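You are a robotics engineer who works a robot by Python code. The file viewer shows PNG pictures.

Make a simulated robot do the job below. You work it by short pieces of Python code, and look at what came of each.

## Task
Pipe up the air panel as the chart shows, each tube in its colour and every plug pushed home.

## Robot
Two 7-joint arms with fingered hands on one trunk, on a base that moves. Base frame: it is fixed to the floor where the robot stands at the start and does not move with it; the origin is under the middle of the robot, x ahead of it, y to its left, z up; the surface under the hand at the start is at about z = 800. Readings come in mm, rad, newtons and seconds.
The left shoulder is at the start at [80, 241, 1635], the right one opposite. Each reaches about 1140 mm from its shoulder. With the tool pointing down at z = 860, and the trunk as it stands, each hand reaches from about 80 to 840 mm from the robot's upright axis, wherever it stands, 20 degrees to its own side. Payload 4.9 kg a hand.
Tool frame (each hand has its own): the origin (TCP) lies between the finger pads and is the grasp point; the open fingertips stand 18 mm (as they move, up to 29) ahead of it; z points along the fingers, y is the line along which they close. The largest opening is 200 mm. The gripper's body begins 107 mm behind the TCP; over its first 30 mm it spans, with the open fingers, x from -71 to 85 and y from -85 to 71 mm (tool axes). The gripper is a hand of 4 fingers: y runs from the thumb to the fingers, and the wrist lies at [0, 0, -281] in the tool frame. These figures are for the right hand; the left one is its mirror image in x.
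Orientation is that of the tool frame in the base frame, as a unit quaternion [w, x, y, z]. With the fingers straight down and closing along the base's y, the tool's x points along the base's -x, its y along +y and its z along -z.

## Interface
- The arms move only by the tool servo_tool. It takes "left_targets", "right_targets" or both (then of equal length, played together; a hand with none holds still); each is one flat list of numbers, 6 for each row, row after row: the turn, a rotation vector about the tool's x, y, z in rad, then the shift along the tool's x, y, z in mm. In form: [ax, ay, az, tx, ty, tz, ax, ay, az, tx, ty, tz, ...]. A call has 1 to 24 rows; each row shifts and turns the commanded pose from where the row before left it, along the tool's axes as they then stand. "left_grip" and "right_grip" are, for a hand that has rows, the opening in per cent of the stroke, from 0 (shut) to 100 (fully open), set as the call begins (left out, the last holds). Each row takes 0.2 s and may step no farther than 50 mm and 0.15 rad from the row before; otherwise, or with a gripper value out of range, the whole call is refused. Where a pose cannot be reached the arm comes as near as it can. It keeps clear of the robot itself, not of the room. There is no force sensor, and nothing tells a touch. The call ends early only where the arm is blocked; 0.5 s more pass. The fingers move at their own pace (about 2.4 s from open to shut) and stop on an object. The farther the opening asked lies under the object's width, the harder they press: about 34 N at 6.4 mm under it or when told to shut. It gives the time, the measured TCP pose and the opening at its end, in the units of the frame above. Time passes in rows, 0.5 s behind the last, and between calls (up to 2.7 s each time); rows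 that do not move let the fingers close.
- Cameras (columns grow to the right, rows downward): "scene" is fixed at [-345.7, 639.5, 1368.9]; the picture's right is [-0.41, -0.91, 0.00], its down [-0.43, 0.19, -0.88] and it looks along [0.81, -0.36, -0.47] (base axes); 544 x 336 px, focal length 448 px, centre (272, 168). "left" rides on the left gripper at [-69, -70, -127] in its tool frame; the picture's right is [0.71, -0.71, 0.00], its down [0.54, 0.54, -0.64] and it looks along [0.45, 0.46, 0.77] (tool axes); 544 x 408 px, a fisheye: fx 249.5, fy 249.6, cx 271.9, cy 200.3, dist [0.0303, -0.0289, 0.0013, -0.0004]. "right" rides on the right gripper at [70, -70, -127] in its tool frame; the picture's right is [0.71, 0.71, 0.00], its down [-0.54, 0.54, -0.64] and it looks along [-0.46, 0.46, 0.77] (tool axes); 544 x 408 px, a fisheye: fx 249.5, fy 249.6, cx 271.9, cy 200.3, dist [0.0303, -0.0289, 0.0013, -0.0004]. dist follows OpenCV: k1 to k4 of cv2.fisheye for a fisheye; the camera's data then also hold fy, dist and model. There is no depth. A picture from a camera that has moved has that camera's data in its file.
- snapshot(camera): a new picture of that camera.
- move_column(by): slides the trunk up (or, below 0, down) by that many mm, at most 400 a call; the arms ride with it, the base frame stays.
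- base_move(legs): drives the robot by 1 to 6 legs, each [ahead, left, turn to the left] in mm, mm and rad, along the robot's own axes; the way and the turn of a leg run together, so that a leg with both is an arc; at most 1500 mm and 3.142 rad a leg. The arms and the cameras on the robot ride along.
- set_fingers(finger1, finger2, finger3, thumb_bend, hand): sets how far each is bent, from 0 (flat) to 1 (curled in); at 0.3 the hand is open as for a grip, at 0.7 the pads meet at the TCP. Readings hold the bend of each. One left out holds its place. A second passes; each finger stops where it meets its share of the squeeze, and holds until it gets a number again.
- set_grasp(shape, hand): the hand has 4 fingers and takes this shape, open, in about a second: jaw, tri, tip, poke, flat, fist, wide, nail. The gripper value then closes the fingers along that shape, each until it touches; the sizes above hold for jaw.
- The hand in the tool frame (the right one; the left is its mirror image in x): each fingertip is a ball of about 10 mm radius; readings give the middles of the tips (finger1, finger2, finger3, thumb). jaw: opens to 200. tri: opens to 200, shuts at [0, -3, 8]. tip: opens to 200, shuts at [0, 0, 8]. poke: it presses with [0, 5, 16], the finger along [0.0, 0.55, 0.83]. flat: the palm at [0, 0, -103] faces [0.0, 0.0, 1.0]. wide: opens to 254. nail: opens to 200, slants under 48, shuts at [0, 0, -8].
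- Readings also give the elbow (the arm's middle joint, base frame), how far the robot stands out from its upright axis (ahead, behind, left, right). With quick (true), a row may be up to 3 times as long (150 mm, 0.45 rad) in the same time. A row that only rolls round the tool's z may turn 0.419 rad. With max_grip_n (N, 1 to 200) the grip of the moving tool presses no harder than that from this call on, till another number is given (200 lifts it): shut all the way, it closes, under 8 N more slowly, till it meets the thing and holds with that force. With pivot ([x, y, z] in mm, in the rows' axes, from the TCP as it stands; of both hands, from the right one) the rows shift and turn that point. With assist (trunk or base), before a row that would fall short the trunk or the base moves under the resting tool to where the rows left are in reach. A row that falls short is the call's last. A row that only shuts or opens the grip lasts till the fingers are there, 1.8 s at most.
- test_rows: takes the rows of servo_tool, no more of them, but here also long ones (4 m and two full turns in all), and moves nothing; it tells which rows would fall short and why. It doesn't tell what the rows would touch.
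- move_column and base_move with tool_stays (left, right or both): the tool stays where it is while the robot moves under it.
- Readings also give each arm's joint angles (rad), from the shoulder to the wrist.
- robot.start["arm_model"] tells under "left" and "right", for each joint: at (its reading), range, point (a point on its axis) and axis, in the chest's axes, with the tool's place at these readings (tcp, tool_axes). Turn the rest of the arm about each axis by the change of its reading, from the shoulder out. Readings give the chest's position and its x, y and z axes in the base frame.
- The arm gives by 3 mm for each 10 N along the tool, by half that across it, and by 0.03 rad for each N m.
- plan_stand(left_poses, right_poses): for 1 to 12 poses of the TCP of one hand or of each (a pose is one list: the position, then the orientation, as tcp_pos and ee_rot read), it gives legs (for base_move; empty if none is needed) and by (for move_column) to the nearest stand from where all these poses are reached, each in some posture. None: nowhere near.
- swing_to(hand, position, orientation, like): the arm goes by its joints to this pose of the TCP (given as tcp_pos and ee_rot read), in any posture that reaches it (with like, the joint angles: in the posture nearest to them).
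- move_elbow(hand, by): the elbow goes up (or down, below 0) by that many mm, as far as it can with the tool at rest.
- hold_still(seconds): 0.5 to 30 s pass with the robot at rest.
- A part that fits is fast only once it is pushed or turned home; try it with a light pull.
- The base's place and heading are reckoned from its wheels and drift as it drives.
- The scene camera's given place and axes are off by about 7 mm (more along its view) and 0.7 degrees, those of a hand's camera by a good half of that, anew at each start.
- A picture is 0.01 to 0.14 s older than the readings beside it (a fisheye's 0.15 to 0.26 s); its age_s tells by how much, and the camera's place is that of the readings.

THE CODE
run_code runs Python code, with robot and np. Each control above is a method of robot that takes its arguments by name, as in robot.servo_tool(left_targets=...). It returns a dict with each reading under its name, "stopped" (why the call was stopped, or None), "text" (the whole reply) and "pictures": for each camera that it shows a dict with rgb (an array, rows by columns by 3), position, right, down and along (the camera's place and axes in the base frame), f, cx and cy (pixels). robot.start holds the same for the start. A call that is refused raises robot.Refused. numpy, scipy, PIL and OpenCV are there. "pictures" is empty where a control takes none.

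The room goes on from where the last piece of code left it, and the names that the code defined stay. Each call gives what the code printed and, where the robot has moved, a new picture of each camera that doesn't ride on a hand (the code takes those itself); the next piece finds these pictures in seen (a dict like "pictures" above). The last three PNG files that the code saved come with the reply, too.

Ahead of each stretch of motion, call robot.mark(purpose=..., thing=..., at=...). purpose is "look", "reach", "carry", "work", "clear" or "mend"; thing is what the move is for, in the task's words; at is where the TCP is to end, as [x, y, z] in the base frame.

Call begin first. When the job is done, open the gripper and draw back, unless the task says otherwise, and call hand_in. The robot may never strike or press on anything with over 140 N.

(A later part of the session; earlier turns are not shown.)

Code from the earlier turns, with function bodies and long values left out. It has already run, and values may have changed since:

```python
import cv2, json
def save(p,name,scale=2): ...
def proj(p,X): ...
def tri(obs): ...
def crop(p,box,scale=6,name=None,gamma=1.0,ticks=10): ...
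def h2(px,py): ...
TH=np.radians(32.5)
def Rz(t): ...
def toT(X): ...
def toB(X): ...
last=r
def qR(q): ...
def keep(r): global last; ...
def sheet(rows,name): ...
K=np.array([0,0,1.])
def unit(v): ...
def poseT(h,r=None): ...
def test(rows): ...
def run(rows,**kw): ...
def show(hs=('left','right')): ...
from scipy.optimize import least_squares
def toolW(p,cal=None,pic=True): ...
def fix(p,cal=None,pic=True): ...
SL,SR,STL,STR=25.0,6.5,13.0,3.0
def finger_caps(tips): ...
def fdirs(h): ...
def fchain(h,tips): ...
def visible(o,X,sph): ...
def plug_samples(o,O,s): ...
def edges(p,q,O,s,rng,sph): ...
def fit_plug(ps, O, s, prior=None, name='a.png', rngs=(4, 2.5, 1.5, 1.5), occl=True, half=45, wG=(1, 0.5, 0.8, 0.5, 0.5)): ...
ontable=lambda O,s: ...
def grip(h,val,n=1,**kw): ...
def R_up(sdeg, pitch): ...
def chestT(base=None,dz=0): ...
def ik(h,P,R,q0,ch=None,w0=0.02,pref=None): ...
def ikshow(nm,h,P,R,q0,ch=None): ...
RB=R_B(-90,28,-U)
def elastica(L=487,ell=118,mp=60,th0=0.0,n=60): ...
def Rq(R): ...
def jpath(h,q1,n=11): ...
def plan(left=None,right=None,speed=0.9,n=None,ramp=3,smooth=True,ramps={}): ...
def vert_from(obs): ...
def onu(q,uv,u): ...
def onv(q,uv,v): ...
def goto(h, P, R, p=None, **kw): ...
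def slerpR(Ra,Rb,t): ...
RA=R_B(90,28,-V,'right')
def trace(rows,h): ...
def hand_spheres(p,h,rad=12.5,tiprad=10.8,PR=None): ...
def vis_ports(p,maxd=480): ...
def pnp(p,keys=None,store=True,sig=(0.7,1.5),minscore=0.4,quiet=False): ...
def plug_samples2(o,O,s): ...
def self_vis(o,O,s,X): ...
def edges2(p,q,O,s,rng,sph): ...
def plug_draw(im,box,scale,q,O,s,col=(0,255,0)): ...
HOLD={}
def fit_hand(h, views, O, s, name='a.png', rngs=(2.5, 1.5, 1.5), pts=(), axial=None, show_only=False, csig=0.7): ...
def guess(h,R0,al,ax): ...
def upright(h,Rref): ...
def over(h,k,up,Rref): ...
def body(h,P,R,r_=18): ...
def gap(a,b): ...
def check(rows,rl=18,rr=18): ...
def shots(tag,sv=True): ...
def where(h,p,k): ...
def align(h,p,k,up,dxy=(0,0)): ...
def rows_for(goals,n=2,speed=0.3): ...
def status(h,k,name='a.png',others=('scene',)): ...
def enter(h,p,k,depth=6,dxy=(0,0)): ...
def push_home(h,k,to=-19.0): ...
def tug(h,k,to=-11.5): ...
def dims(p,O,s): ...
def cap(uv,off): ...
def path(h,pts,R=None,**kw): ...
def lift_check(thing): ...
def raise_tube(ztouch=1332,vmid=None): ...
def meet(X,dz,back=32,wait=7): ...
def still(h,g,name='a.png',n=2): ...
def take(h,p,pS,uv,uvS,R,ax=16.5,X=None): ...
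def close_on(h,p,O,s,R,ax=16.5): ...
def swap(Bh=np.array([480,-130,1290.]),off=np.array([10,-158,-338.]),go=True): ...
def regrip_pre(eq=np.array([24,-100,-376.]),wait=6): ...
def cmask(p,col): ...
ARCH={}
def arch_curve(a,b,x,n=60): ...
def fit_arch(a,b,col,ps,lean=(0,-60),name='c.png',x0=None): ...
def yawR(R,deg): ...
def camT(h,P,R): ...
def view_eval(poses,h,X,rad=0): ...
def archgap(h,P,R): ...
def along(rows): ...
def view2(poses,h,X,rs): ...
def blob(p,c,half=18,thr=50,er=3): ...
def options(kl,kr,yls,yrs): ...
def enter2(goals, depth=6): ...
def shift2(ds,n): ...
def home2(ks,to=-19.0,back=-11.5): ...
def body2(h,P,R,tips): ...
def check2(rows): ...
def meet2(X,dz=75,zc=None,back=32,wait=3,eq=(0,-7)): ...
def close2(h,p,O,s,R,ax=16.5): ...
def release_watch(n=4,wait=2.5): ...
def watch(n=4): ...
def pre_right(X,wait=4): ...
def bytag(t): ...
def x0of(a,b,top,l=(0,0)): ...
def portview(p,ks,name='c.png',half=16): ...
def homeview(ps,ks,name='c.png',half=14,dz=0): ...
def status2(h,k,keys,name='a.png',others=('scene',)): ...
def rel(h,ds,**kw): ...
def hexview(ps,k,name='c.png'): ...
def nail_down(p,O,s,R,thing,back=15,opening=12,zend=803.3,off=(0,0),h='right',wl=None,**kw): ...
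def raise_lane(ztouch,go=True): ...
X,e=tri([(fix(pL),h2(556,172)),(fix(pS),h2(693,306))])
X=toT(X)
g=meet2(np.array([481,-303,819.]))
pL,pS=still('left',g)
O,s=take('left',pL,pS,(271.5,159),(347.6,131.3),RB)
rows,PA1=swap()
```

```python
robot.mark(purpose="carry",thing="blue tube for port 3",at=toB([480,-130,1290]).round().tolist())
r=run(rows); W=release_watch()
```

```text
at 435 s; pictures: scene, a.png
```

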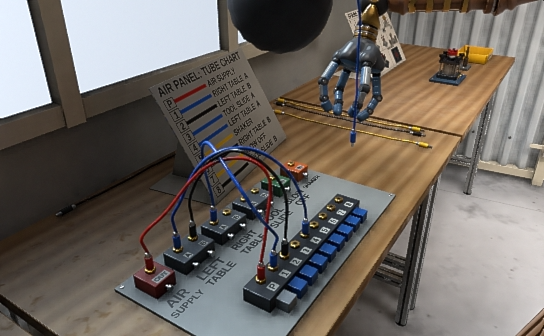

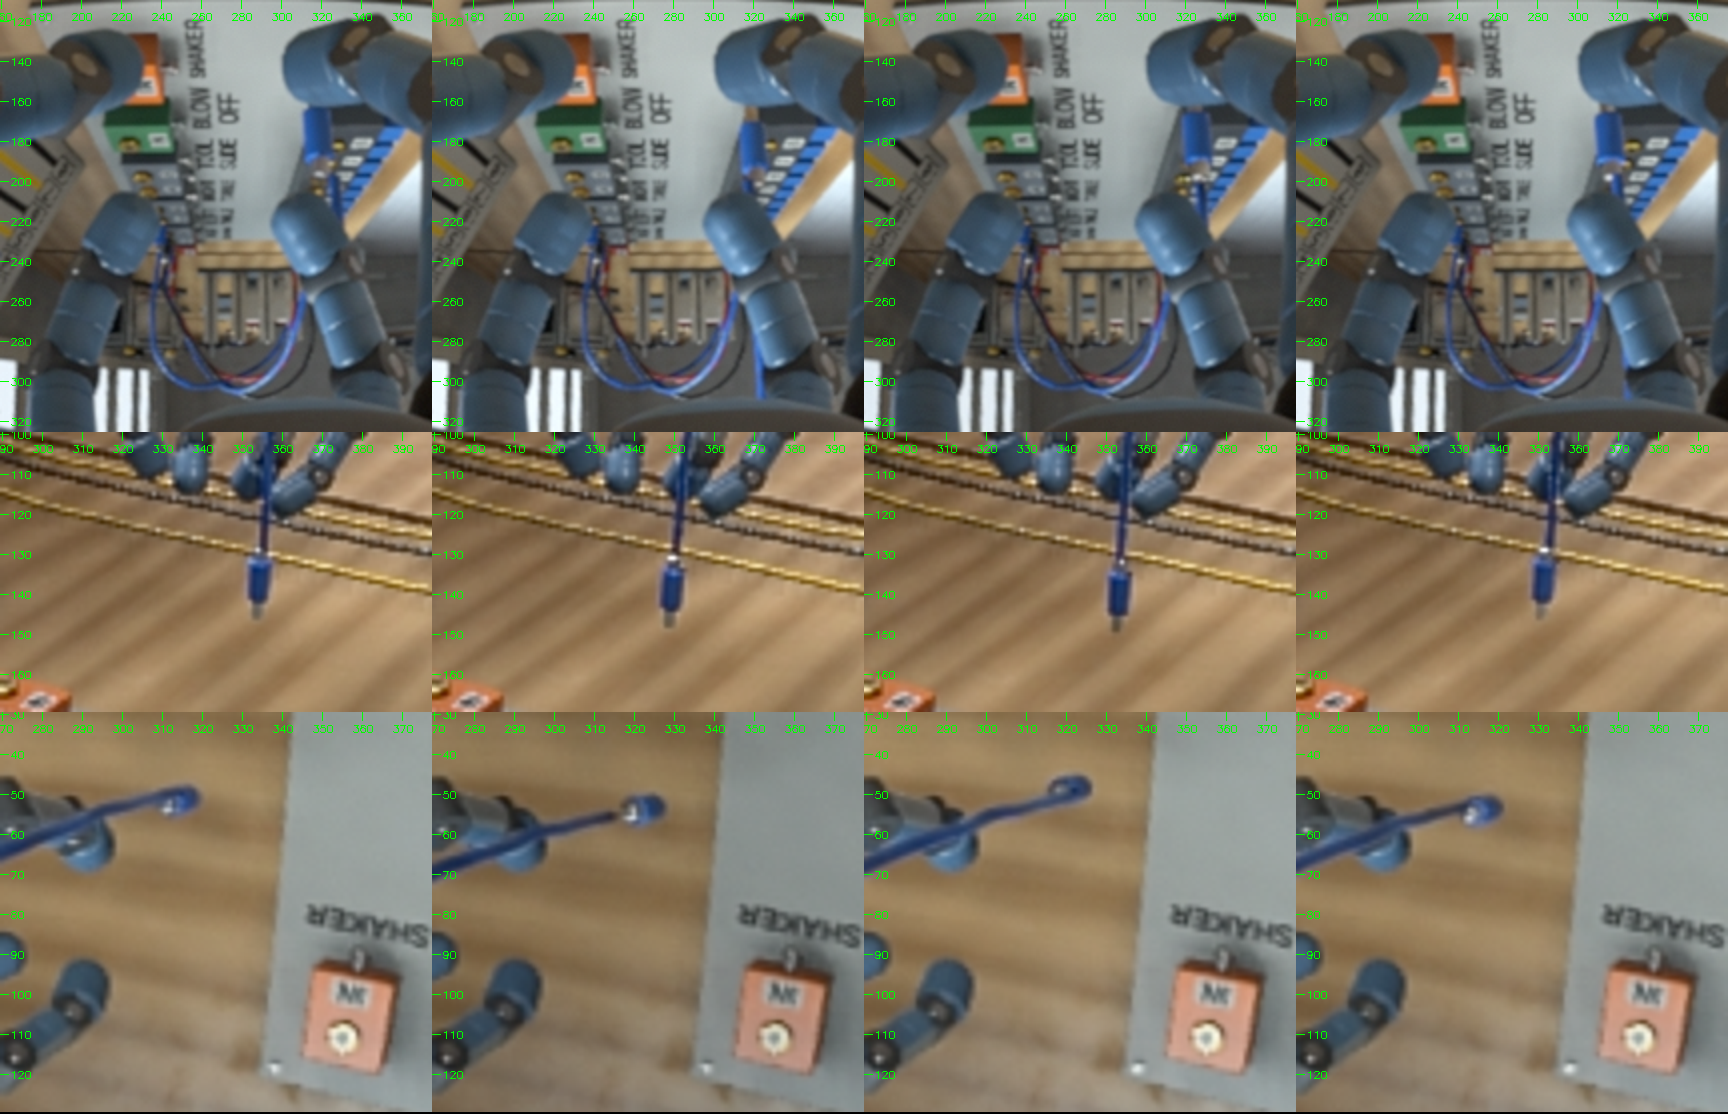

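```python
a,b,c=W[0]
X,e=tri([(fix(a),(320,180)),(fix(b),(352,138)),(fix(c),(318.5,51.5))]); X=toT(X); print(X.round(1),e,(X-poseT('left')[0]).round())
g=pre_right(X); pR,pS=still('right',g)
```

```text
[ 436.2 -221.2  917.4] [array([ 1.5, -0.8]), array([-0.1, -0.3]), array([0.4, 0.6])] [ -44.  -93. -371.]
at 442 s; pictures: scene, a.png
```

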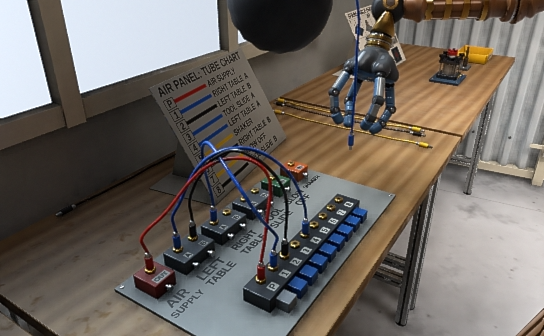

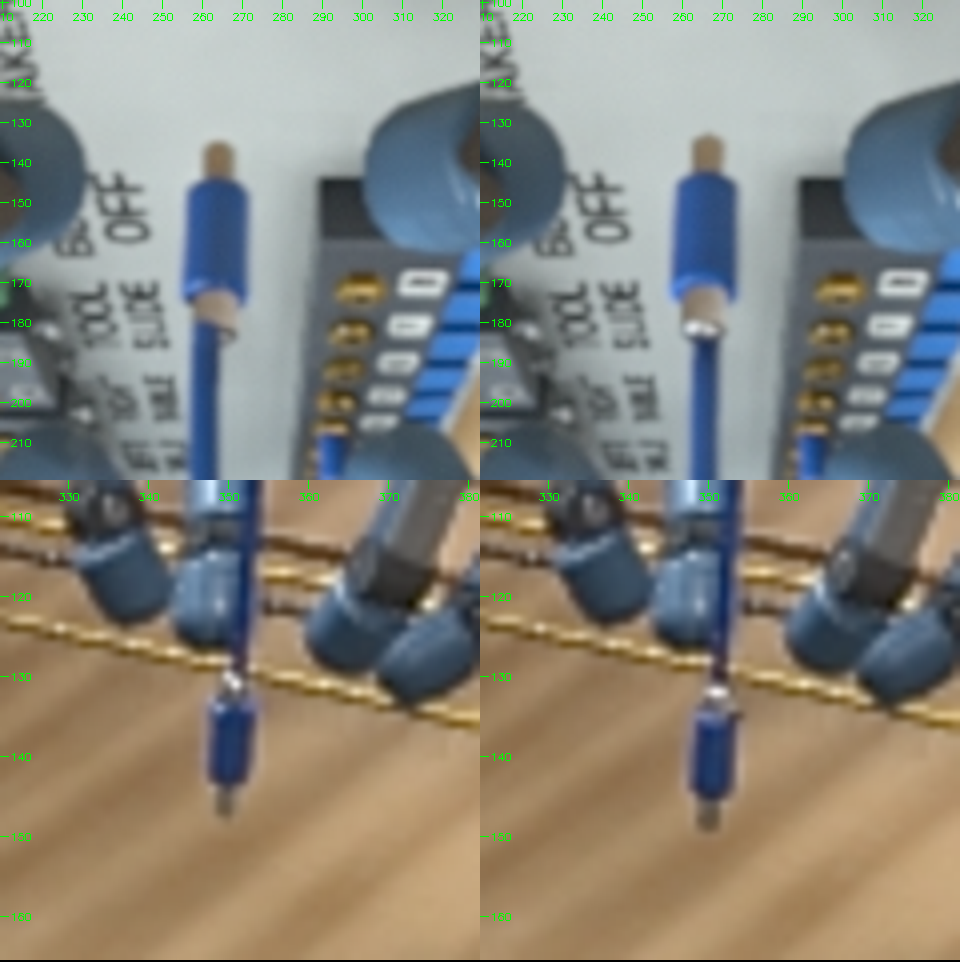

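```python
X,e=tri([(fix(pR),(264.7,159.5)),(fix(pS),(350.3,139))]); X=toT(X); print(X.round(1),e)
p=close2('right',pR,X-13*K,-K,RA)
cl=bytag('clear blf'); pL,pR,pS=shots('both held bl2',sv=False); ps=[cl[0],pS,W[0][0],pL]
fit_arch('P','AS','red',ps,x0=x0of('P','AS',240,(0,-90)),name=None)
fit_arch('1','RA','blue',ps,x0=x0of('1','RA',290,(0,0)),name=None)
fit_arch('2','LB','black',ps,x0=x0of('2','LB',280,(0,-20)),name=None)
fit_arch('4','LA','blue',ps,x0=x0of('4','LA',250,(0,0)),name=None)
def archview(ps,name='c.png'):
    ims=[]
    for p in ps:
        q=fix(p); im=np.ascontiguousarray(np.asarray(p['rgb']).astype(np.uint8)[:336]).copy(); im=cv2.resize(im,None,fx=1.5,fy=1.5)
        for X in ARCH.values():
            for uv in proj(q,toB(X[::2])): cv2.circle(im,(int(uv[0]*1.5+.7),int(uv[1]*1.5+.7)),1,(0,255,0),-1)
        ims.append(im)
    sheet([ims[:2],ims[2:]] if len(ims)>2 else [ims],name)
archview(ps)
```

```text
[ 437.8 -215.1  915.8] [array([ 0., -0.]), array([-0., -0.])]
right width 8.4 [[14.8, -0.3, 7.6], [-0.4, 16.1, 8.2], [-12.4, 0.2, 6.5], [0.5, -11.1, 7.3]]
right O [ 2.06 -2.2  23.87] s [ 0.129 -0.223  0.966] tilt 14.9 tip [ 3.74 -5.11 36.43] sd tip [0.65 0.73 1.08] sd ang [0.8 1.1] axial 17.1 off [1.3 0.9 0. ] n [33]
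[[387, 246, 880], [393, 218, 950], [421, 193, 1022], [467, 205, 1036], [516, 248, 1000], [552, 295, 947], [568, 328, 908], [568, 339, 895], [562, 335, 900], [561, 331, 899]]
[[388, 208, 880], [388, 219, 929], [397, 236, 967], [419, 243, 1001], [454, 236, 1028], [495, 219, 1044], [534, 197, 1042], [561, 177, 1020], [572, 164, 979], [569, 158, 925]]
[[388, 170, 880], [379, 176, 936], [376, 189, 987], [393, 203, 1031], [427, 213, 1055], [468, 220, 1049], [506, 224, 1018], [534, 225, 978], [552, 224, 947], [561, 222, 925]]
[[388, 94, 880], [391, 102, 930], [403, 121, 978], [422, 145, 1015], [443, 169, 1039], [459, 191, 1050], [474, 209, 1052], [491, 225, 1042], [518, 241, 1017], [549, 256, 963]]
at 446 s; pictures: scene, b.png, c.png
```

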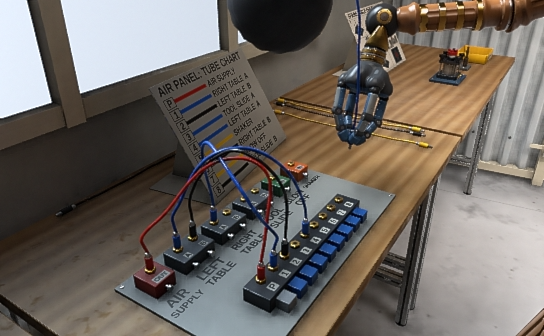

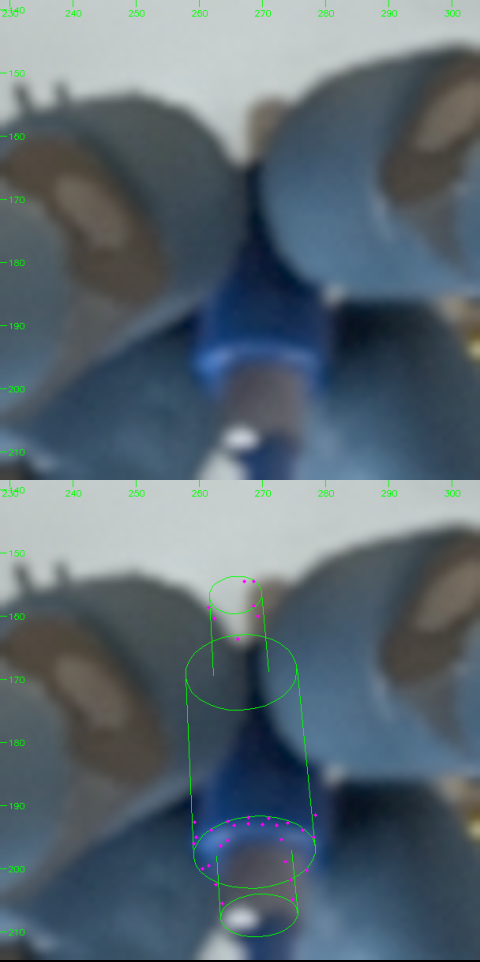

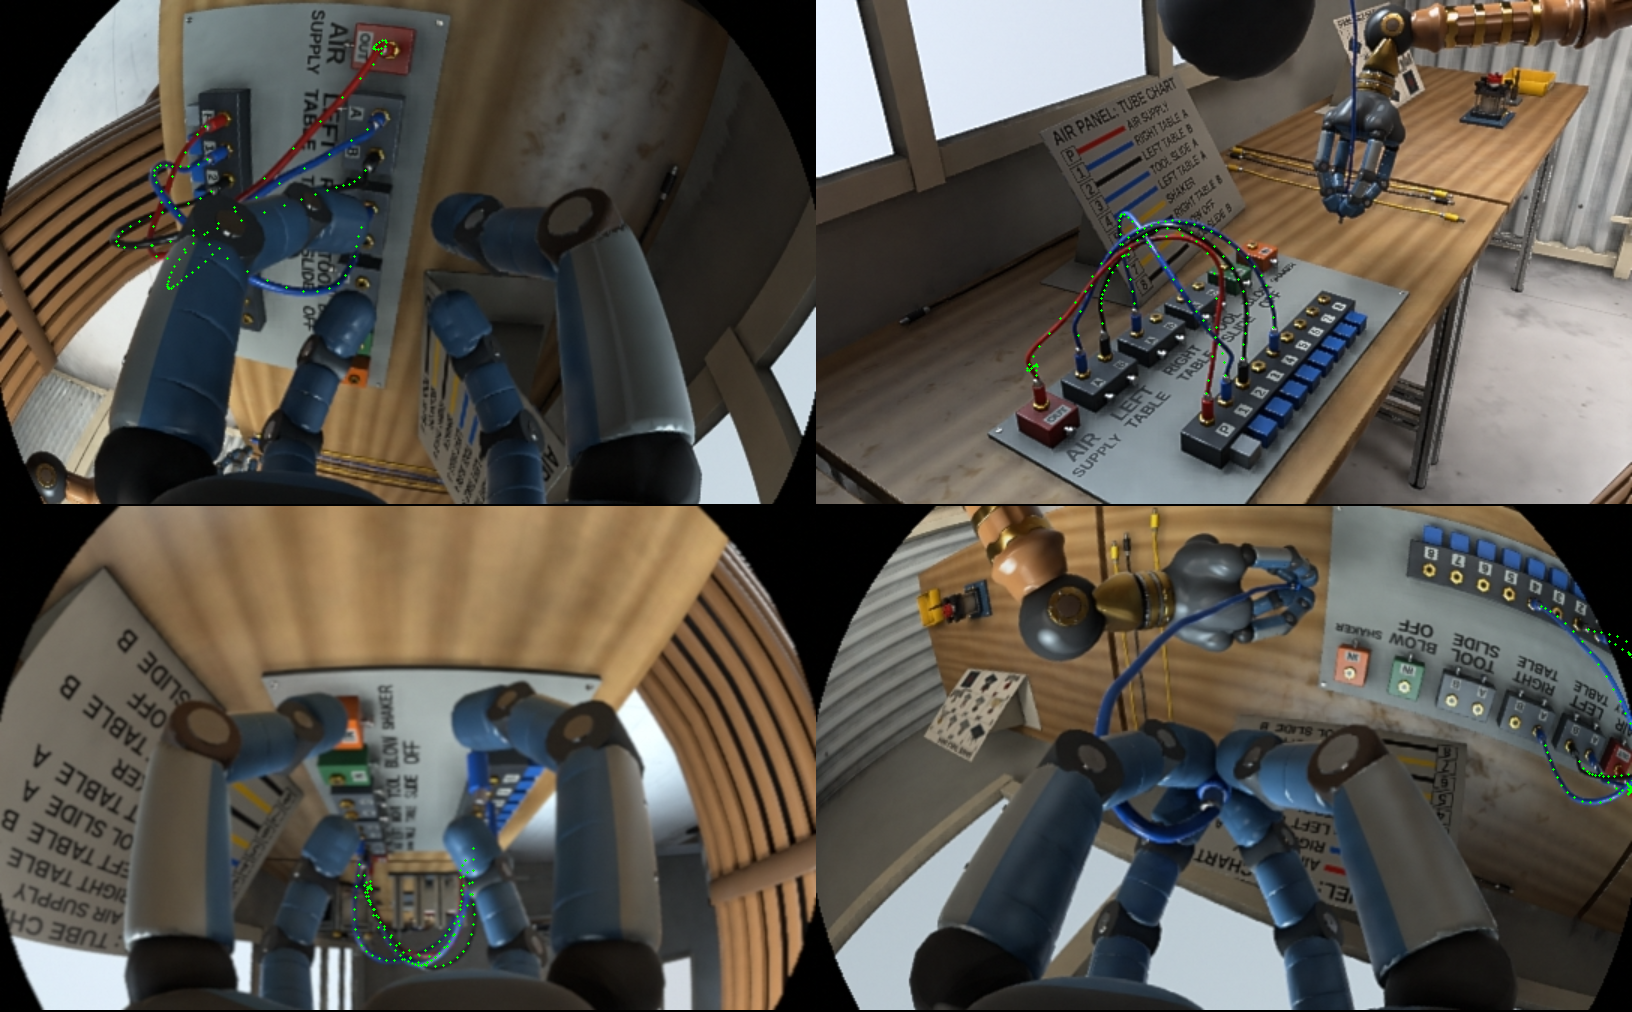

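```python
HOLD['right']=(np.array([3.6,-1.2,23.6]),unit([0.15,-0.11,0.98])); HOLD['left']=(np.array([1.7,-1.8,23.6]),unit([0.12,-0.10,0.985]))
options('TA','3',(-90,-105,-120),(-90,))
PL,RL=over('left','TA',20,yawR(RB,-108)); PR,RR=over('right','3',20,yawR(RA,-90))
wl=[(np.array([545,-60,1150.]),slerpR(RB,RL,0.5)),(np.array([575,20,985.]),slerpR(RB,RL,0.95)),(PL,RL)]
wr=[(np.array([365,-90,955.]),slerpR(RA,RR,0.45)),(np.array([305,60,955.]),slerpR(RA,RR,0.9)),(np.array([325,132,930.]),RR),(PR,RR)]
rows=plan(left=wl,right=wr,speed=0.8); check(rows); along(rows); test(rows)
```

```text
-90 -90 L sees R (256, 4, [75, 79]) R sees L (346, -4, [212, 258]) gap 95 [98, 18, 84, 93] [8, 47, -5, -13]
-105 -90 L sees R (275, 6, [80, 127]) R sees L (346, -4, [212, 258]) gap 96 [121, 39, 105, 115] [8, 47, -5, -13]
-120 -90 L sees R (292, 7, [94, 170]) R sees L (346, -4, [212, 258]) gap 95 [130, 56, 119, 118] [8, 47, -5, -13]
dist [371, 344, 313, 290, 277, 276, 282, 286, 283, 228, 195] gap [165, 145, 129, 122, 121, 135, 160, 180, 185, 128, 95]
left arch gap [349, 326, 296, 268, 240, 206, 175, 147, 111, 63, 43]
right arch gap [283, 255, 218, 180, 143, 112, 87, 66, 43, -3, -13]
21 rows; every row is in reach
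left fingertips at the last pose, as now bent (base frame): [[439.0, 354.0, 899.0], [443.0, 336.0, 897.0], [460.0, 340.0, 895.0], [456.0, 358.0, 895.0]]
right fingertips at the last pose, as now bent (base frame): [[244.0, 324.0, 892.0], [261.0, 336.0, 896.0], [270.0, 318.0, 897.0], [256.0, 310.0, 894.0]]
at 446 s; pictures: scene
```

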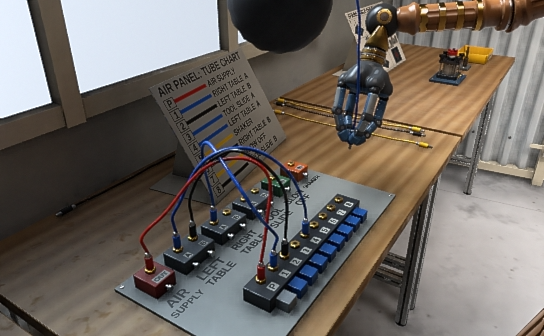

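```python
robot.mark(purpose="carry",thing="blue tube to port 3 and TOOL SLIDE A",at=toB(PR).round().tolist())
r=run(rows)
pL,pR,pS=shots('hover bl2'); pnp(pL); pnp(pR); show()
```

```text
pnp 332 left [ 0.55  1.2  -0.32] [ 0.6 -0.  -0.5] {'3': 0.23, '5': 0.23}
pnp 333 right [-0.28 -0.02  0.12] [-0.4 -0.1 -0.1] {'6': 0.14, '7': 0.09, '8': 0.16}
left [566.2  50.6 902.6] z [-0.15   0.055 -0.987] x [ 0.447 -0.887 -0.117] q [0.475, 0.848, -1.691, 1.22, 0.979, -1.391, -1.791] elb [ 340.  315. 1332.] [0.7, 0.69, 0.7, 0.67] [[-13.1, 0.6, 5.8], [0.8, 13.2, 7.2], [13.5, -0.5, 6.8], [0.2, -12.7, 6.3]]
right [388.8 131.2 901.9] z [ 0.184 -0.028 -0.982] x [-0.697  0.702 -0.15 ] q [-1.115, 0.148, 0.199, 1.478, -0.197, -1.531, 0.129] elb [  80. -193. 1196.] [0.68, 0.68, 0.7, 0.69] [[14.8, -0.3, 7.6], [0.8, 14.6, 8.8], [-10.8, -1.0, 6.0], [0.5, -11.1, 7.3]]
t 451.2 base [-49.8 -48.4] 0.0108 chest z 1634.2
at 453 s; pictures: scene, left.png, right.png, scene.png
```

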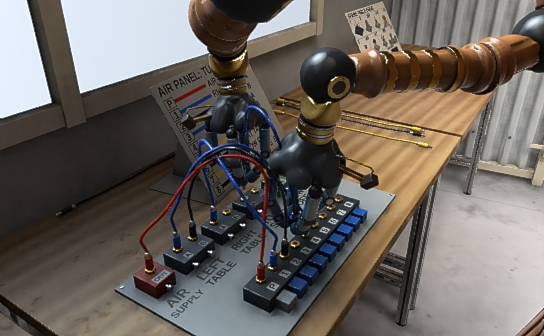

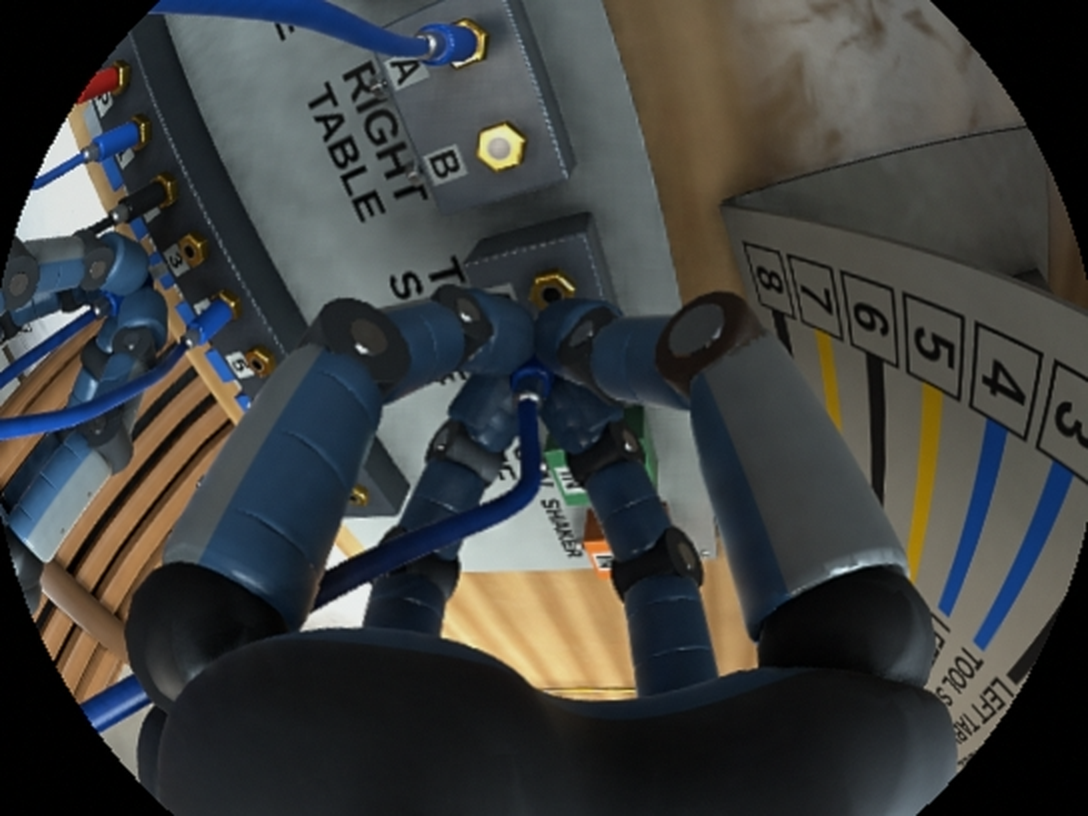

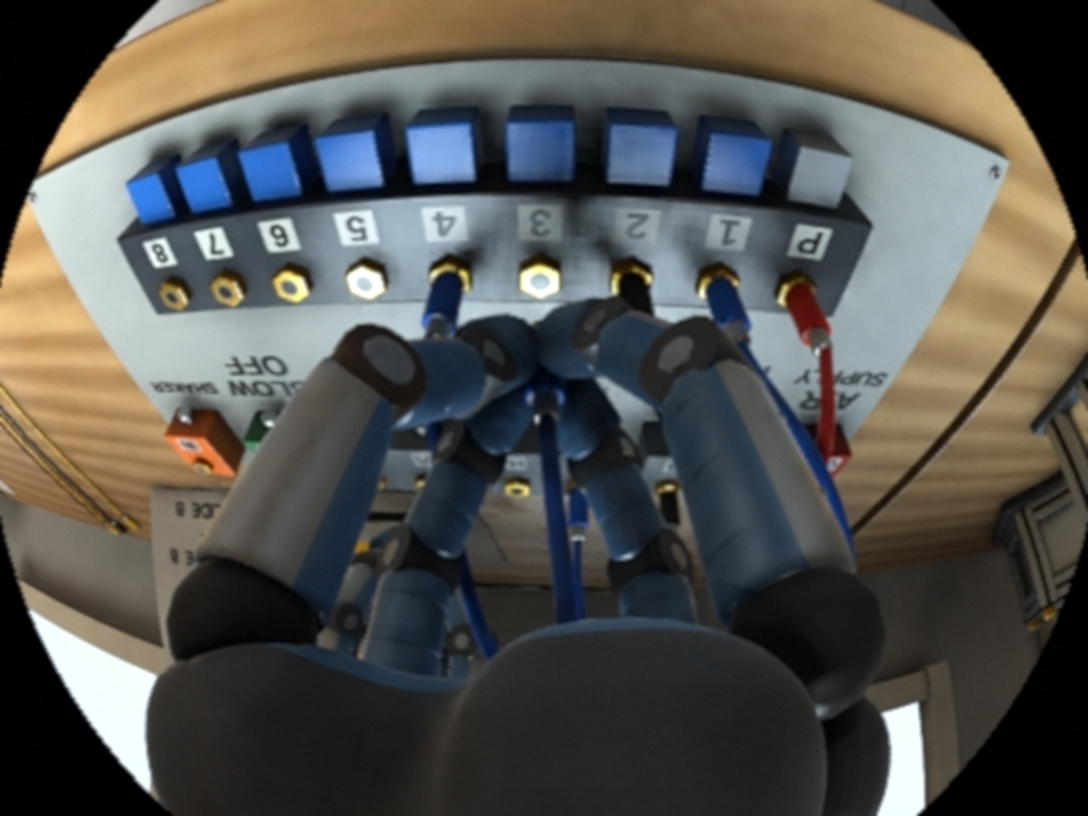

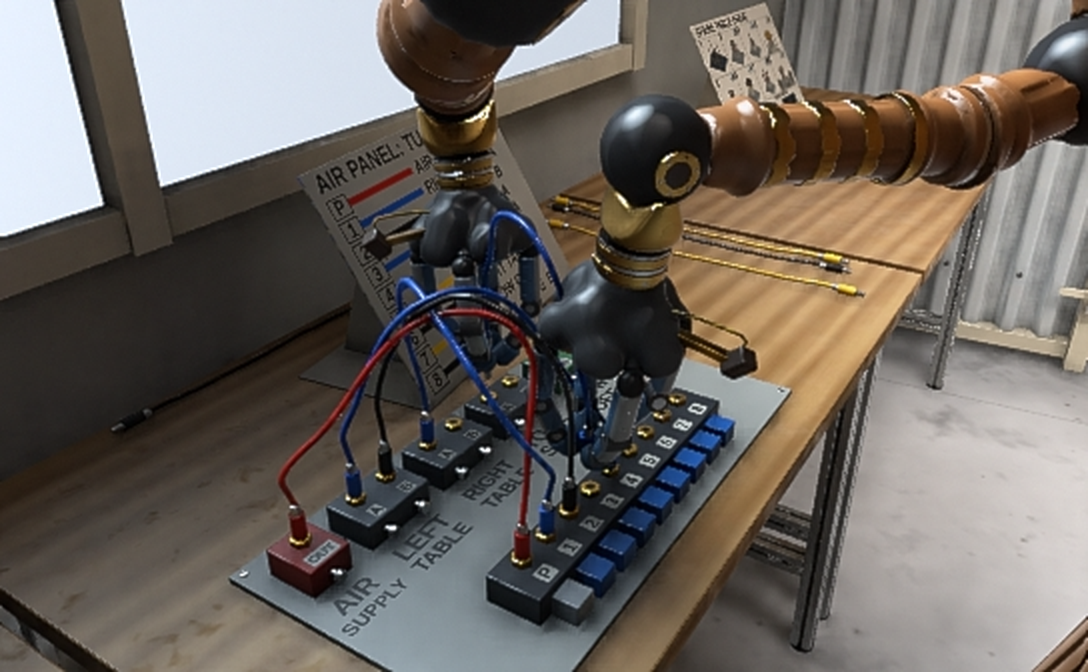

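```python
pnp(pR,keys=['3','5','6','7','8','RB'],minscore=0.02); pnp(pL,keys=['TA','RB','3','5'],minscore=0.02)
hexview([pR,pL],'3')
fit_hand('right',[(pR,pR),(pL,pR),(pS,pR)],np.array([4.0,0.2,23.6]),unit([0.13,-0.07,0.985]),axial=16.5,name='b.png')
fit_hand('left',[(pL,pL),(pS,pL)],*HOLD['left'],axial=16.5,name='a.png')
where('left',pL,'TA'); where('right',pR,'3')
```

```text
pnp 333 right [-0.44  0.1   0.41] [ 0.5 -0.1  0.1] {'3': 0.37, '5': 0.35, '6': 0.15, '7': 0.11, '8': 0.14, 'RB': 0.34}
pnp 332 left [0.93 1.41 0.22] [ 0.9 -0.6  0.1] {'TA': 0.67, 'RB': 0.51, '3': 0.1, '5': 0.3}
right O [ 4.    0.22 23.07] s [ 0.128 -0.075  0.989] tilt 8.6 tip [ 5.66 -0.76 35.92] sd tip [0.33 0.33 0.18] sd ang [0.6 0.5] axial 15.8 off [0.  0.3 0. ] n [32, 42, 36]
left O [ 0.29 -1.14 23.63] s [ 0.084 -0.065  0.994] tilt 6.1 tip [ 1.38 -1.99 36.56] sd tip [0.45 0.42 0.49] sd ang [0.6 0.8] axial 17.1 off [ 1.3  0.3 -0.1] n [28, 28]
left TA tip-port [-0.44  0.89 20.61] lean deg (u,v) [-3.   0.7]
right 3 tip-port [ 2.5   2.22 20.5 ] lean deg (u,v) [2.4 0.6]
at 453 s; pictures: c.png, b.png, a.png
```

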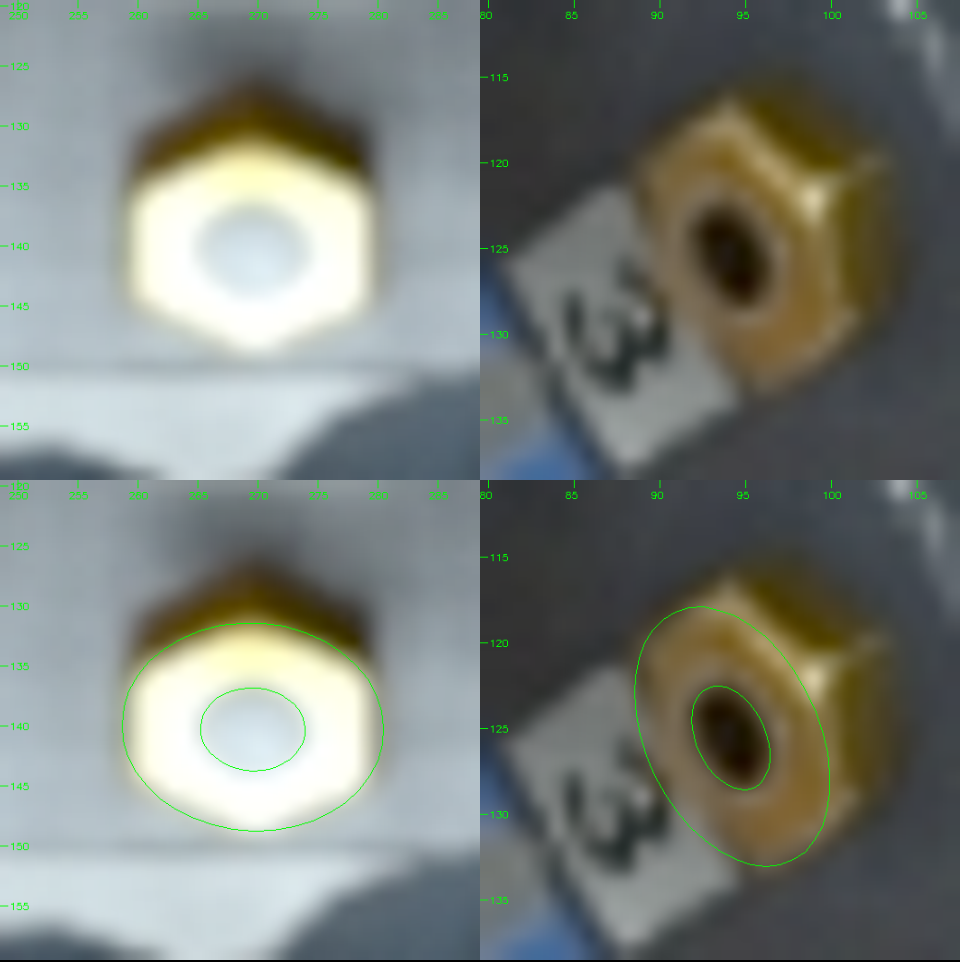

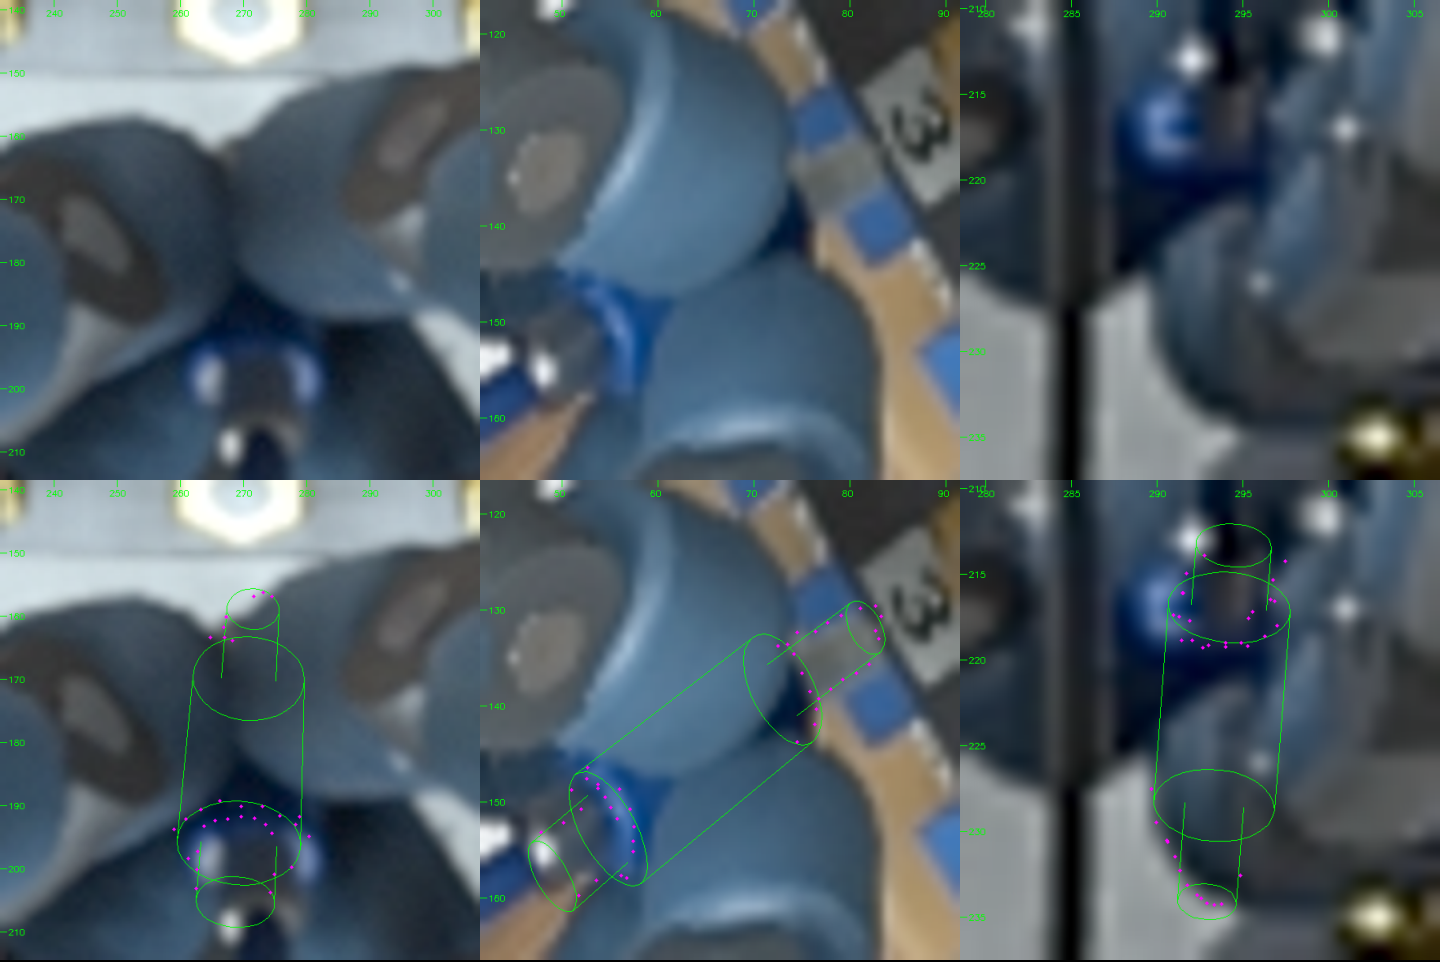

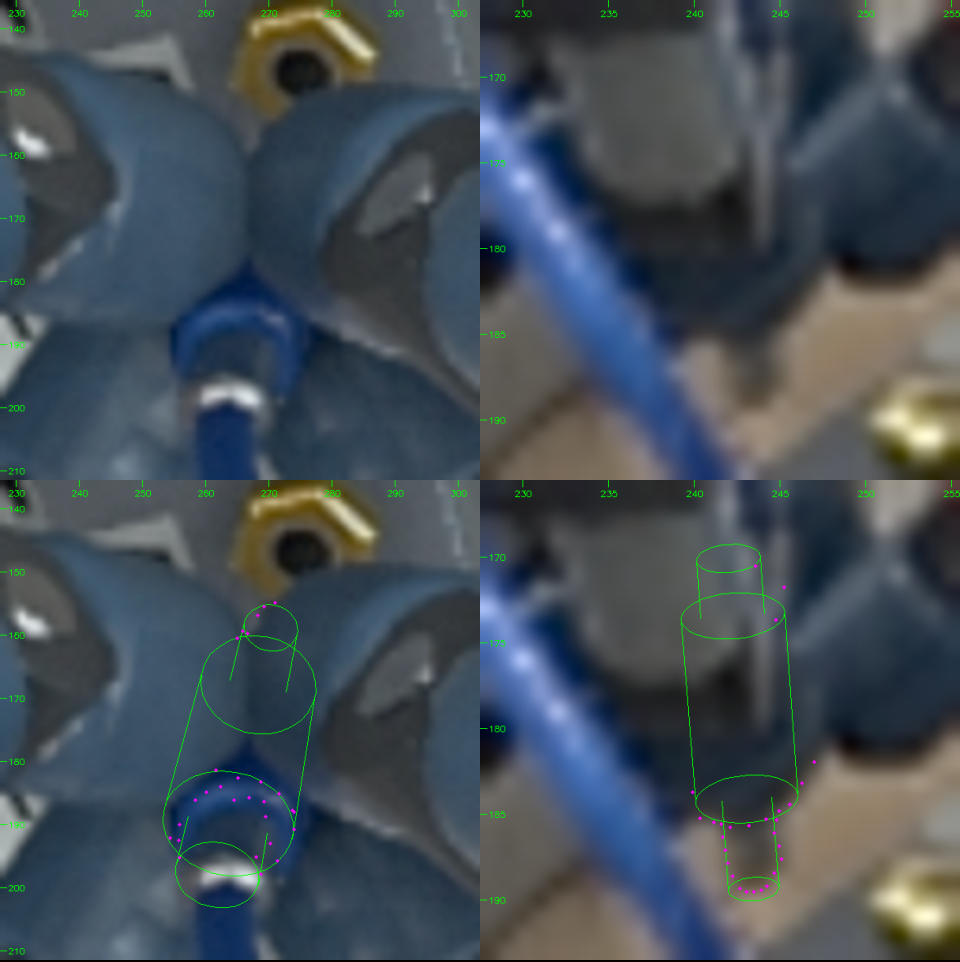

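```python
def zoom_own(ps,name='a.png'):
    sheet([[crop(p,b,16,None,0.5,ticks=5) for p,b in ps]],name)
zoom_own([(pR,(252,182,292,222)),(pL,(245,174,285,214))])
zoom_own([(pR,(255,148,285,178)),(pL,(60,120,90,150))],'b.png')
```

```text
at 453 s; pictures: a.png, b.png
```

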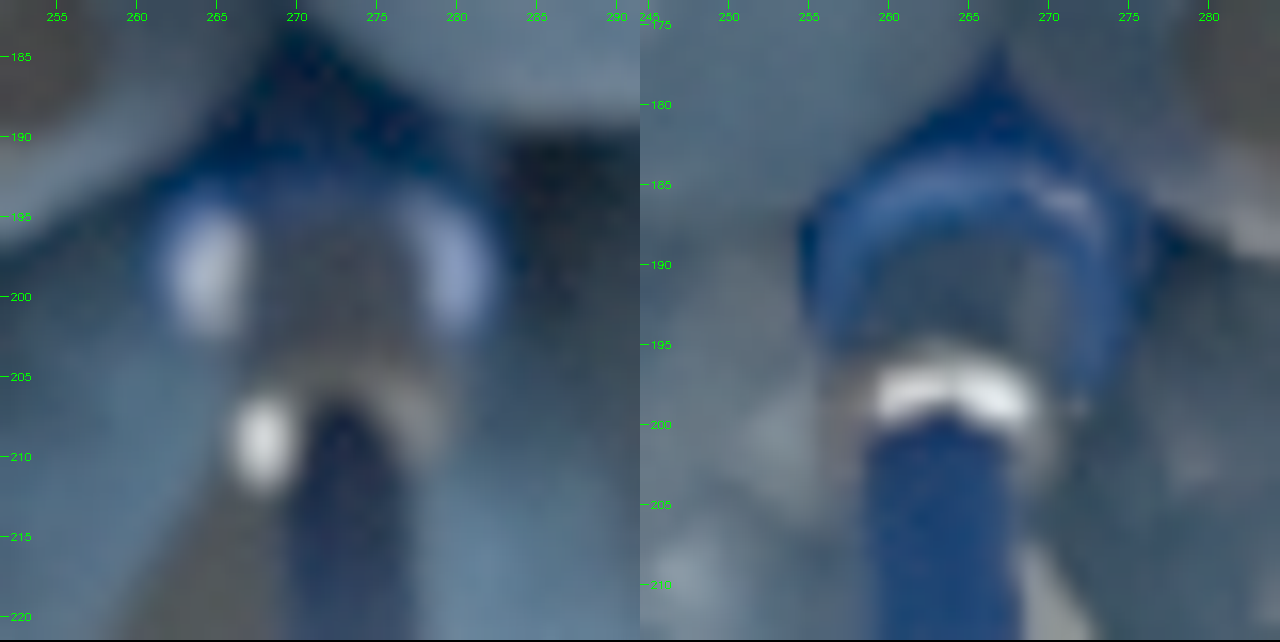

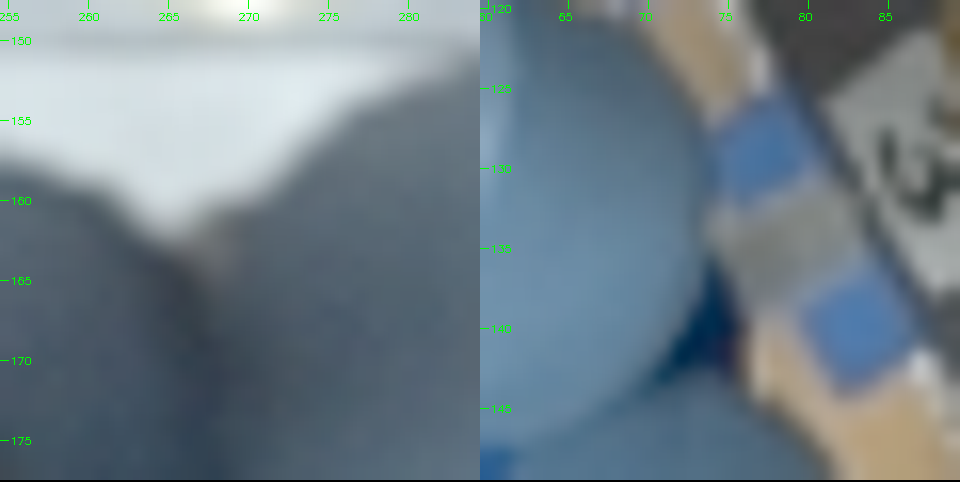

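```python
def fit2(h,own,ext,pts,name='a.png',axial=16.5,csig=1.0,rngs=(2.0,1.3,1.3),groups=None,xpts=()):
    # own: own camera's picture; ext: [(picture, own picture at that time)]; pts: [(a,(x,y),sigma)] in the own picture
    O,s=HOLD[h]; O=np.array(O,float); s=unit(s); s0=s.copy(); qo=fix(own); Po,Ro=toolW(own)
    W=[toolW(o) for p,o in ext]; qs=[fix(p) for p,o in ext]; oth='left' if h=='right' else 'right'
    sph=[np.vstack([hand_spheres(p,h,PR=w),hand_spheres(p,oth)]) for (p,o),w in zip(ext,W)]
    tp=np.array(own['r'][h+'_fingertips']); cen=np.array([(tp[0,0]+tp[2,0])/2,(tp[1,1]+tp[3,1])/2,tp[:,2].mean()]); E=[]
    for it,rng in enumerate((None,)+tuple(rngs)):
        if rng:
            E=[edges2(p,q,P+R@O,R@s,rng,S_) for (p,o),q,(P,R),S_ in zip(ext,qs,W,sph)]
            if groups: E=[(ok&np.isin(G,g),t,nn,G) for (ok,t,nn,G),g in zip(E,groups)]
        def un(x): return O+x[:3],unit(s+np.array([x[3],x[4],0]))
        def res(x):
            O1,s1=un(x); out=[]
            for q,(P,R),(ok,t,nn,G) in zip(qs,W,E):
                X,_,_=plug_samples2(q['position'],P+R@O1,R@s1); out.append((((proj(q,X)-t)*nn).sum(1)*0.8/0.7)[ok])
            for a,uv,sg in pts: out.append((proj(qo,Po+Ro@(O1+s1*a))-uv)/sg)
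            for j,a,uv,sg in xpts: P,R=W[j]; out.append((proj(qs[j],P+R@(O1+s1*a))-uv)/sg)
            d=cen-O1; out+=[(d-s1*(d@s1))/csig,(s1-s0)/0.15,[(-(d@s1)-axial)/1.2]]
            return np.concatenate(out)
        sol=least_squares(res,np.zeros(5),loss='soft_l1',f_scale=1.5); O,s=un(sol.x)
    HOLD[h]=(O,s); cov=np.linalg.inv(sol.jac.T@sol.jac); J=np.c_[np.eye(3),STL*np.eye(3)[:,:2]]; d=cen-O; Ct=J@cov@J.T; Rb=Rz(-TH)@Ro
    print(h,'O',O.round(2),'s',s.round(3),'tilt %.1f'%np.degrees(np.arccos(s[2])),'tip',(O+s*STL).round(2),'sd tip uvz',np.sqrt(np.diag(Rb@Ct@Rb.T)).round(2),'max',np.sqrt(np.linalg.eigvalsh((Rb@Ct@Rb.T)[:2,:2]))[-1].round(2),'axial %.1f'%(-d@s),'off',(d-s*(d@s)).round(1),'n',[int(e[0].sum()) for e in E],'res',[(proj(qo,Po+Ro@(O+s*a))-uv).round(1).tolist() for a,uv,sg in pts])
    fit_hand(h,[(own,own)]+list(ext),O,s,name=name,show_only=True,rngs=(1.3,))
fit2('right',pR,[(pL,pR)],[(-26,(271.9,198.3),0.35),(-34,(272.9,208),0.4),(13,(270.2,163.4),0.6)],name='b.png')
fit2('left',pL,[(pS,pL)],[(-26,(265.2,190.8),0.35),(-34,(263.4,199.8),0.35)],groups=[(1,4)])
where('left',pL,'TA'); where('right',pR,'3')
```

```text
right O [ 2.11  2.25 22.29] s [ 0.039 -0.087  0.995] tilt 5.5 tip [ 2.62  1.12 35.23] sd tip uvz [0.49 0.27 0.19] max 0.49 axial 14.8 off [ 0.5 -1.8 -0.2] n [44] res [[0.3, 0.3], [-0.3, -0.6], [0.3, -0.2]]
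left O [ 1.23 -1.42 23.41] s [ 0.071 -0.071  0.995] tilt 5.8 tip [ 2.16 -2.34 36.35] sd tip uvz [0.96 1.16 0.82] max 1.35 axial 17.0 off [0.2 0.5 0. ] n [15] res [[-0.1, 0.5], [0.1, -0.3]]
left TA tip-port [ 0.26  0.35 20.68] lean deg (u,v) [-3.   1.5]
right 3 tip-port [ 5.8   1.45 21.85] lean deg (u,v) [ 5.6 -3.5]
at 453 s; pictures: b.png, a.png
```

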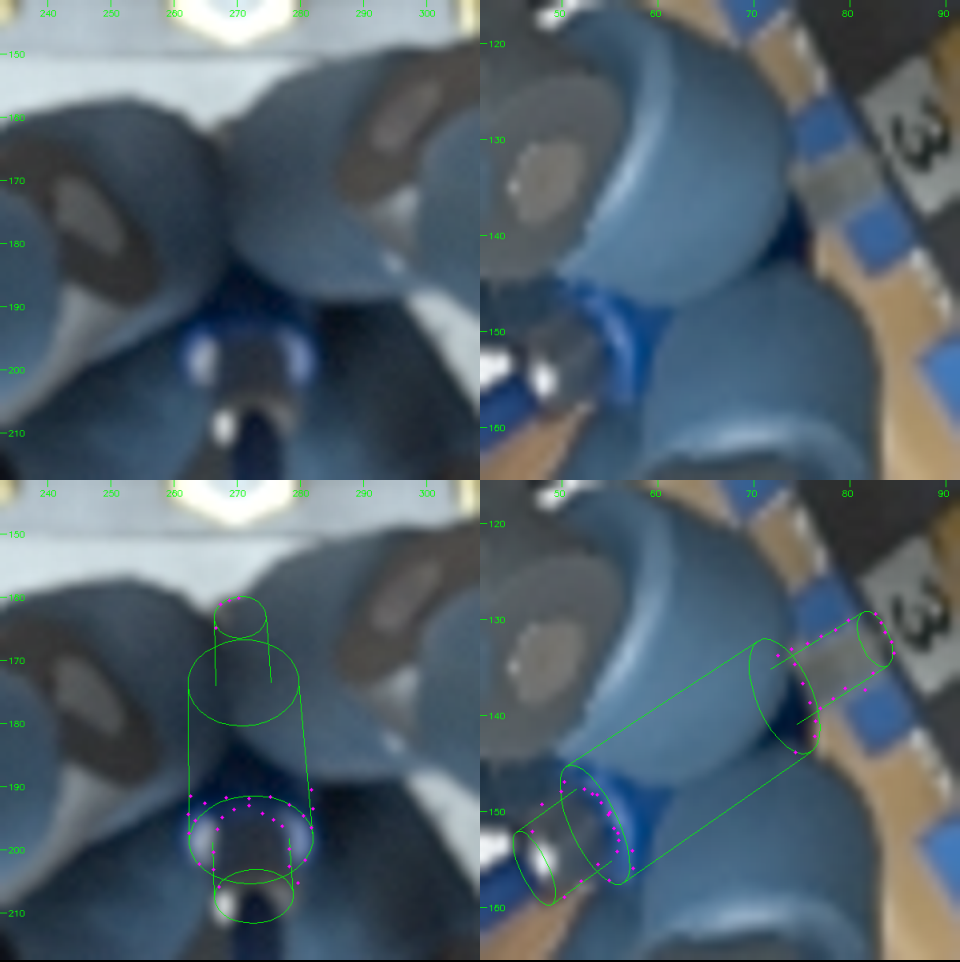

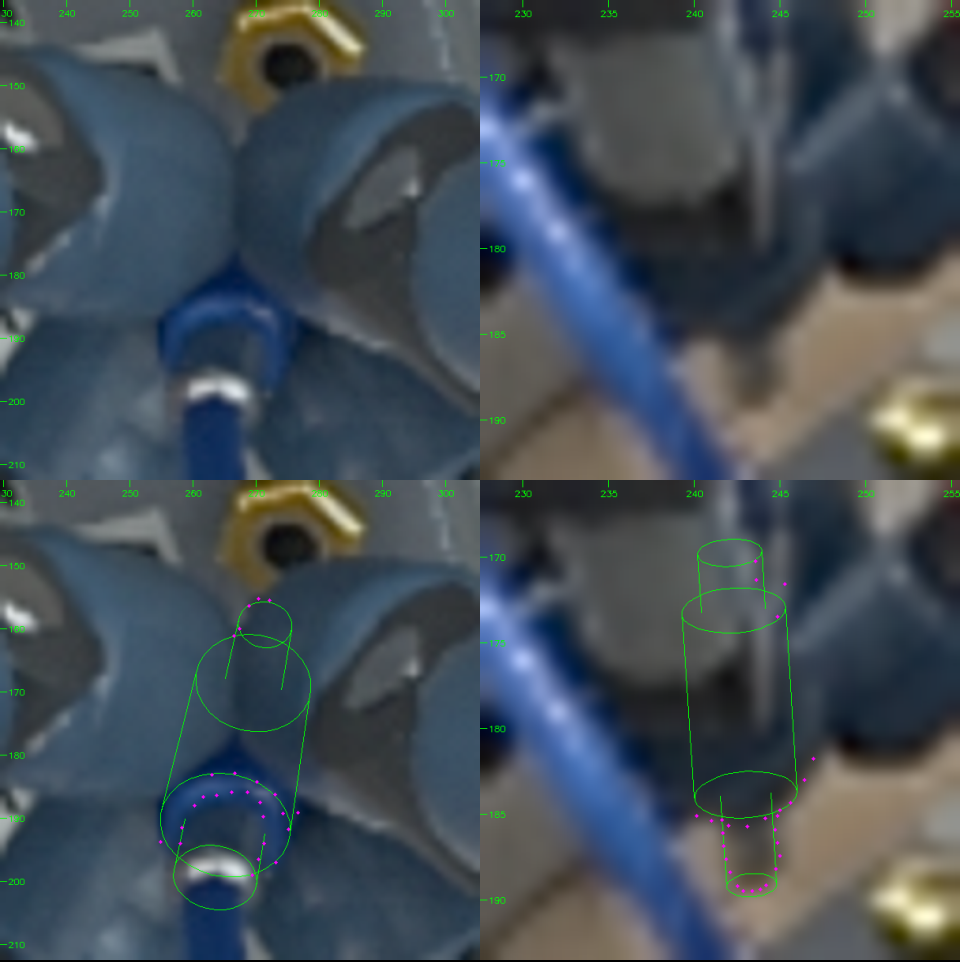

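```python
r=enter2({'right':(pR,'3')},depth=7)
status2('right','3',['5','6','7','8','RB'],others=('left',))
```

```text
right 3 tip-port [ 2.23 -0.16 -4.83] lean deg (u,v) [ 0.2 -0.2]
pnp 335 right [-1.15  0.07  0.54] [ 0.4 -0.8  1.5] {'5': 1.69, '6': 0.34, '7': 0.04, '8': 0.14, 'RB': 0.47}
right 3 tip-port [ 1.11 -0.09 -4.29] lean deg (u,v) [ 0.3 -0.2]
[[14.8, -0.3, 7.6], [0.8, 14.6, 8.8], [-9.4, -0.4, 5.9], [0.0, -10.2, 7.3]] 7.5
at 454 s; pictures: scene, a.png
```

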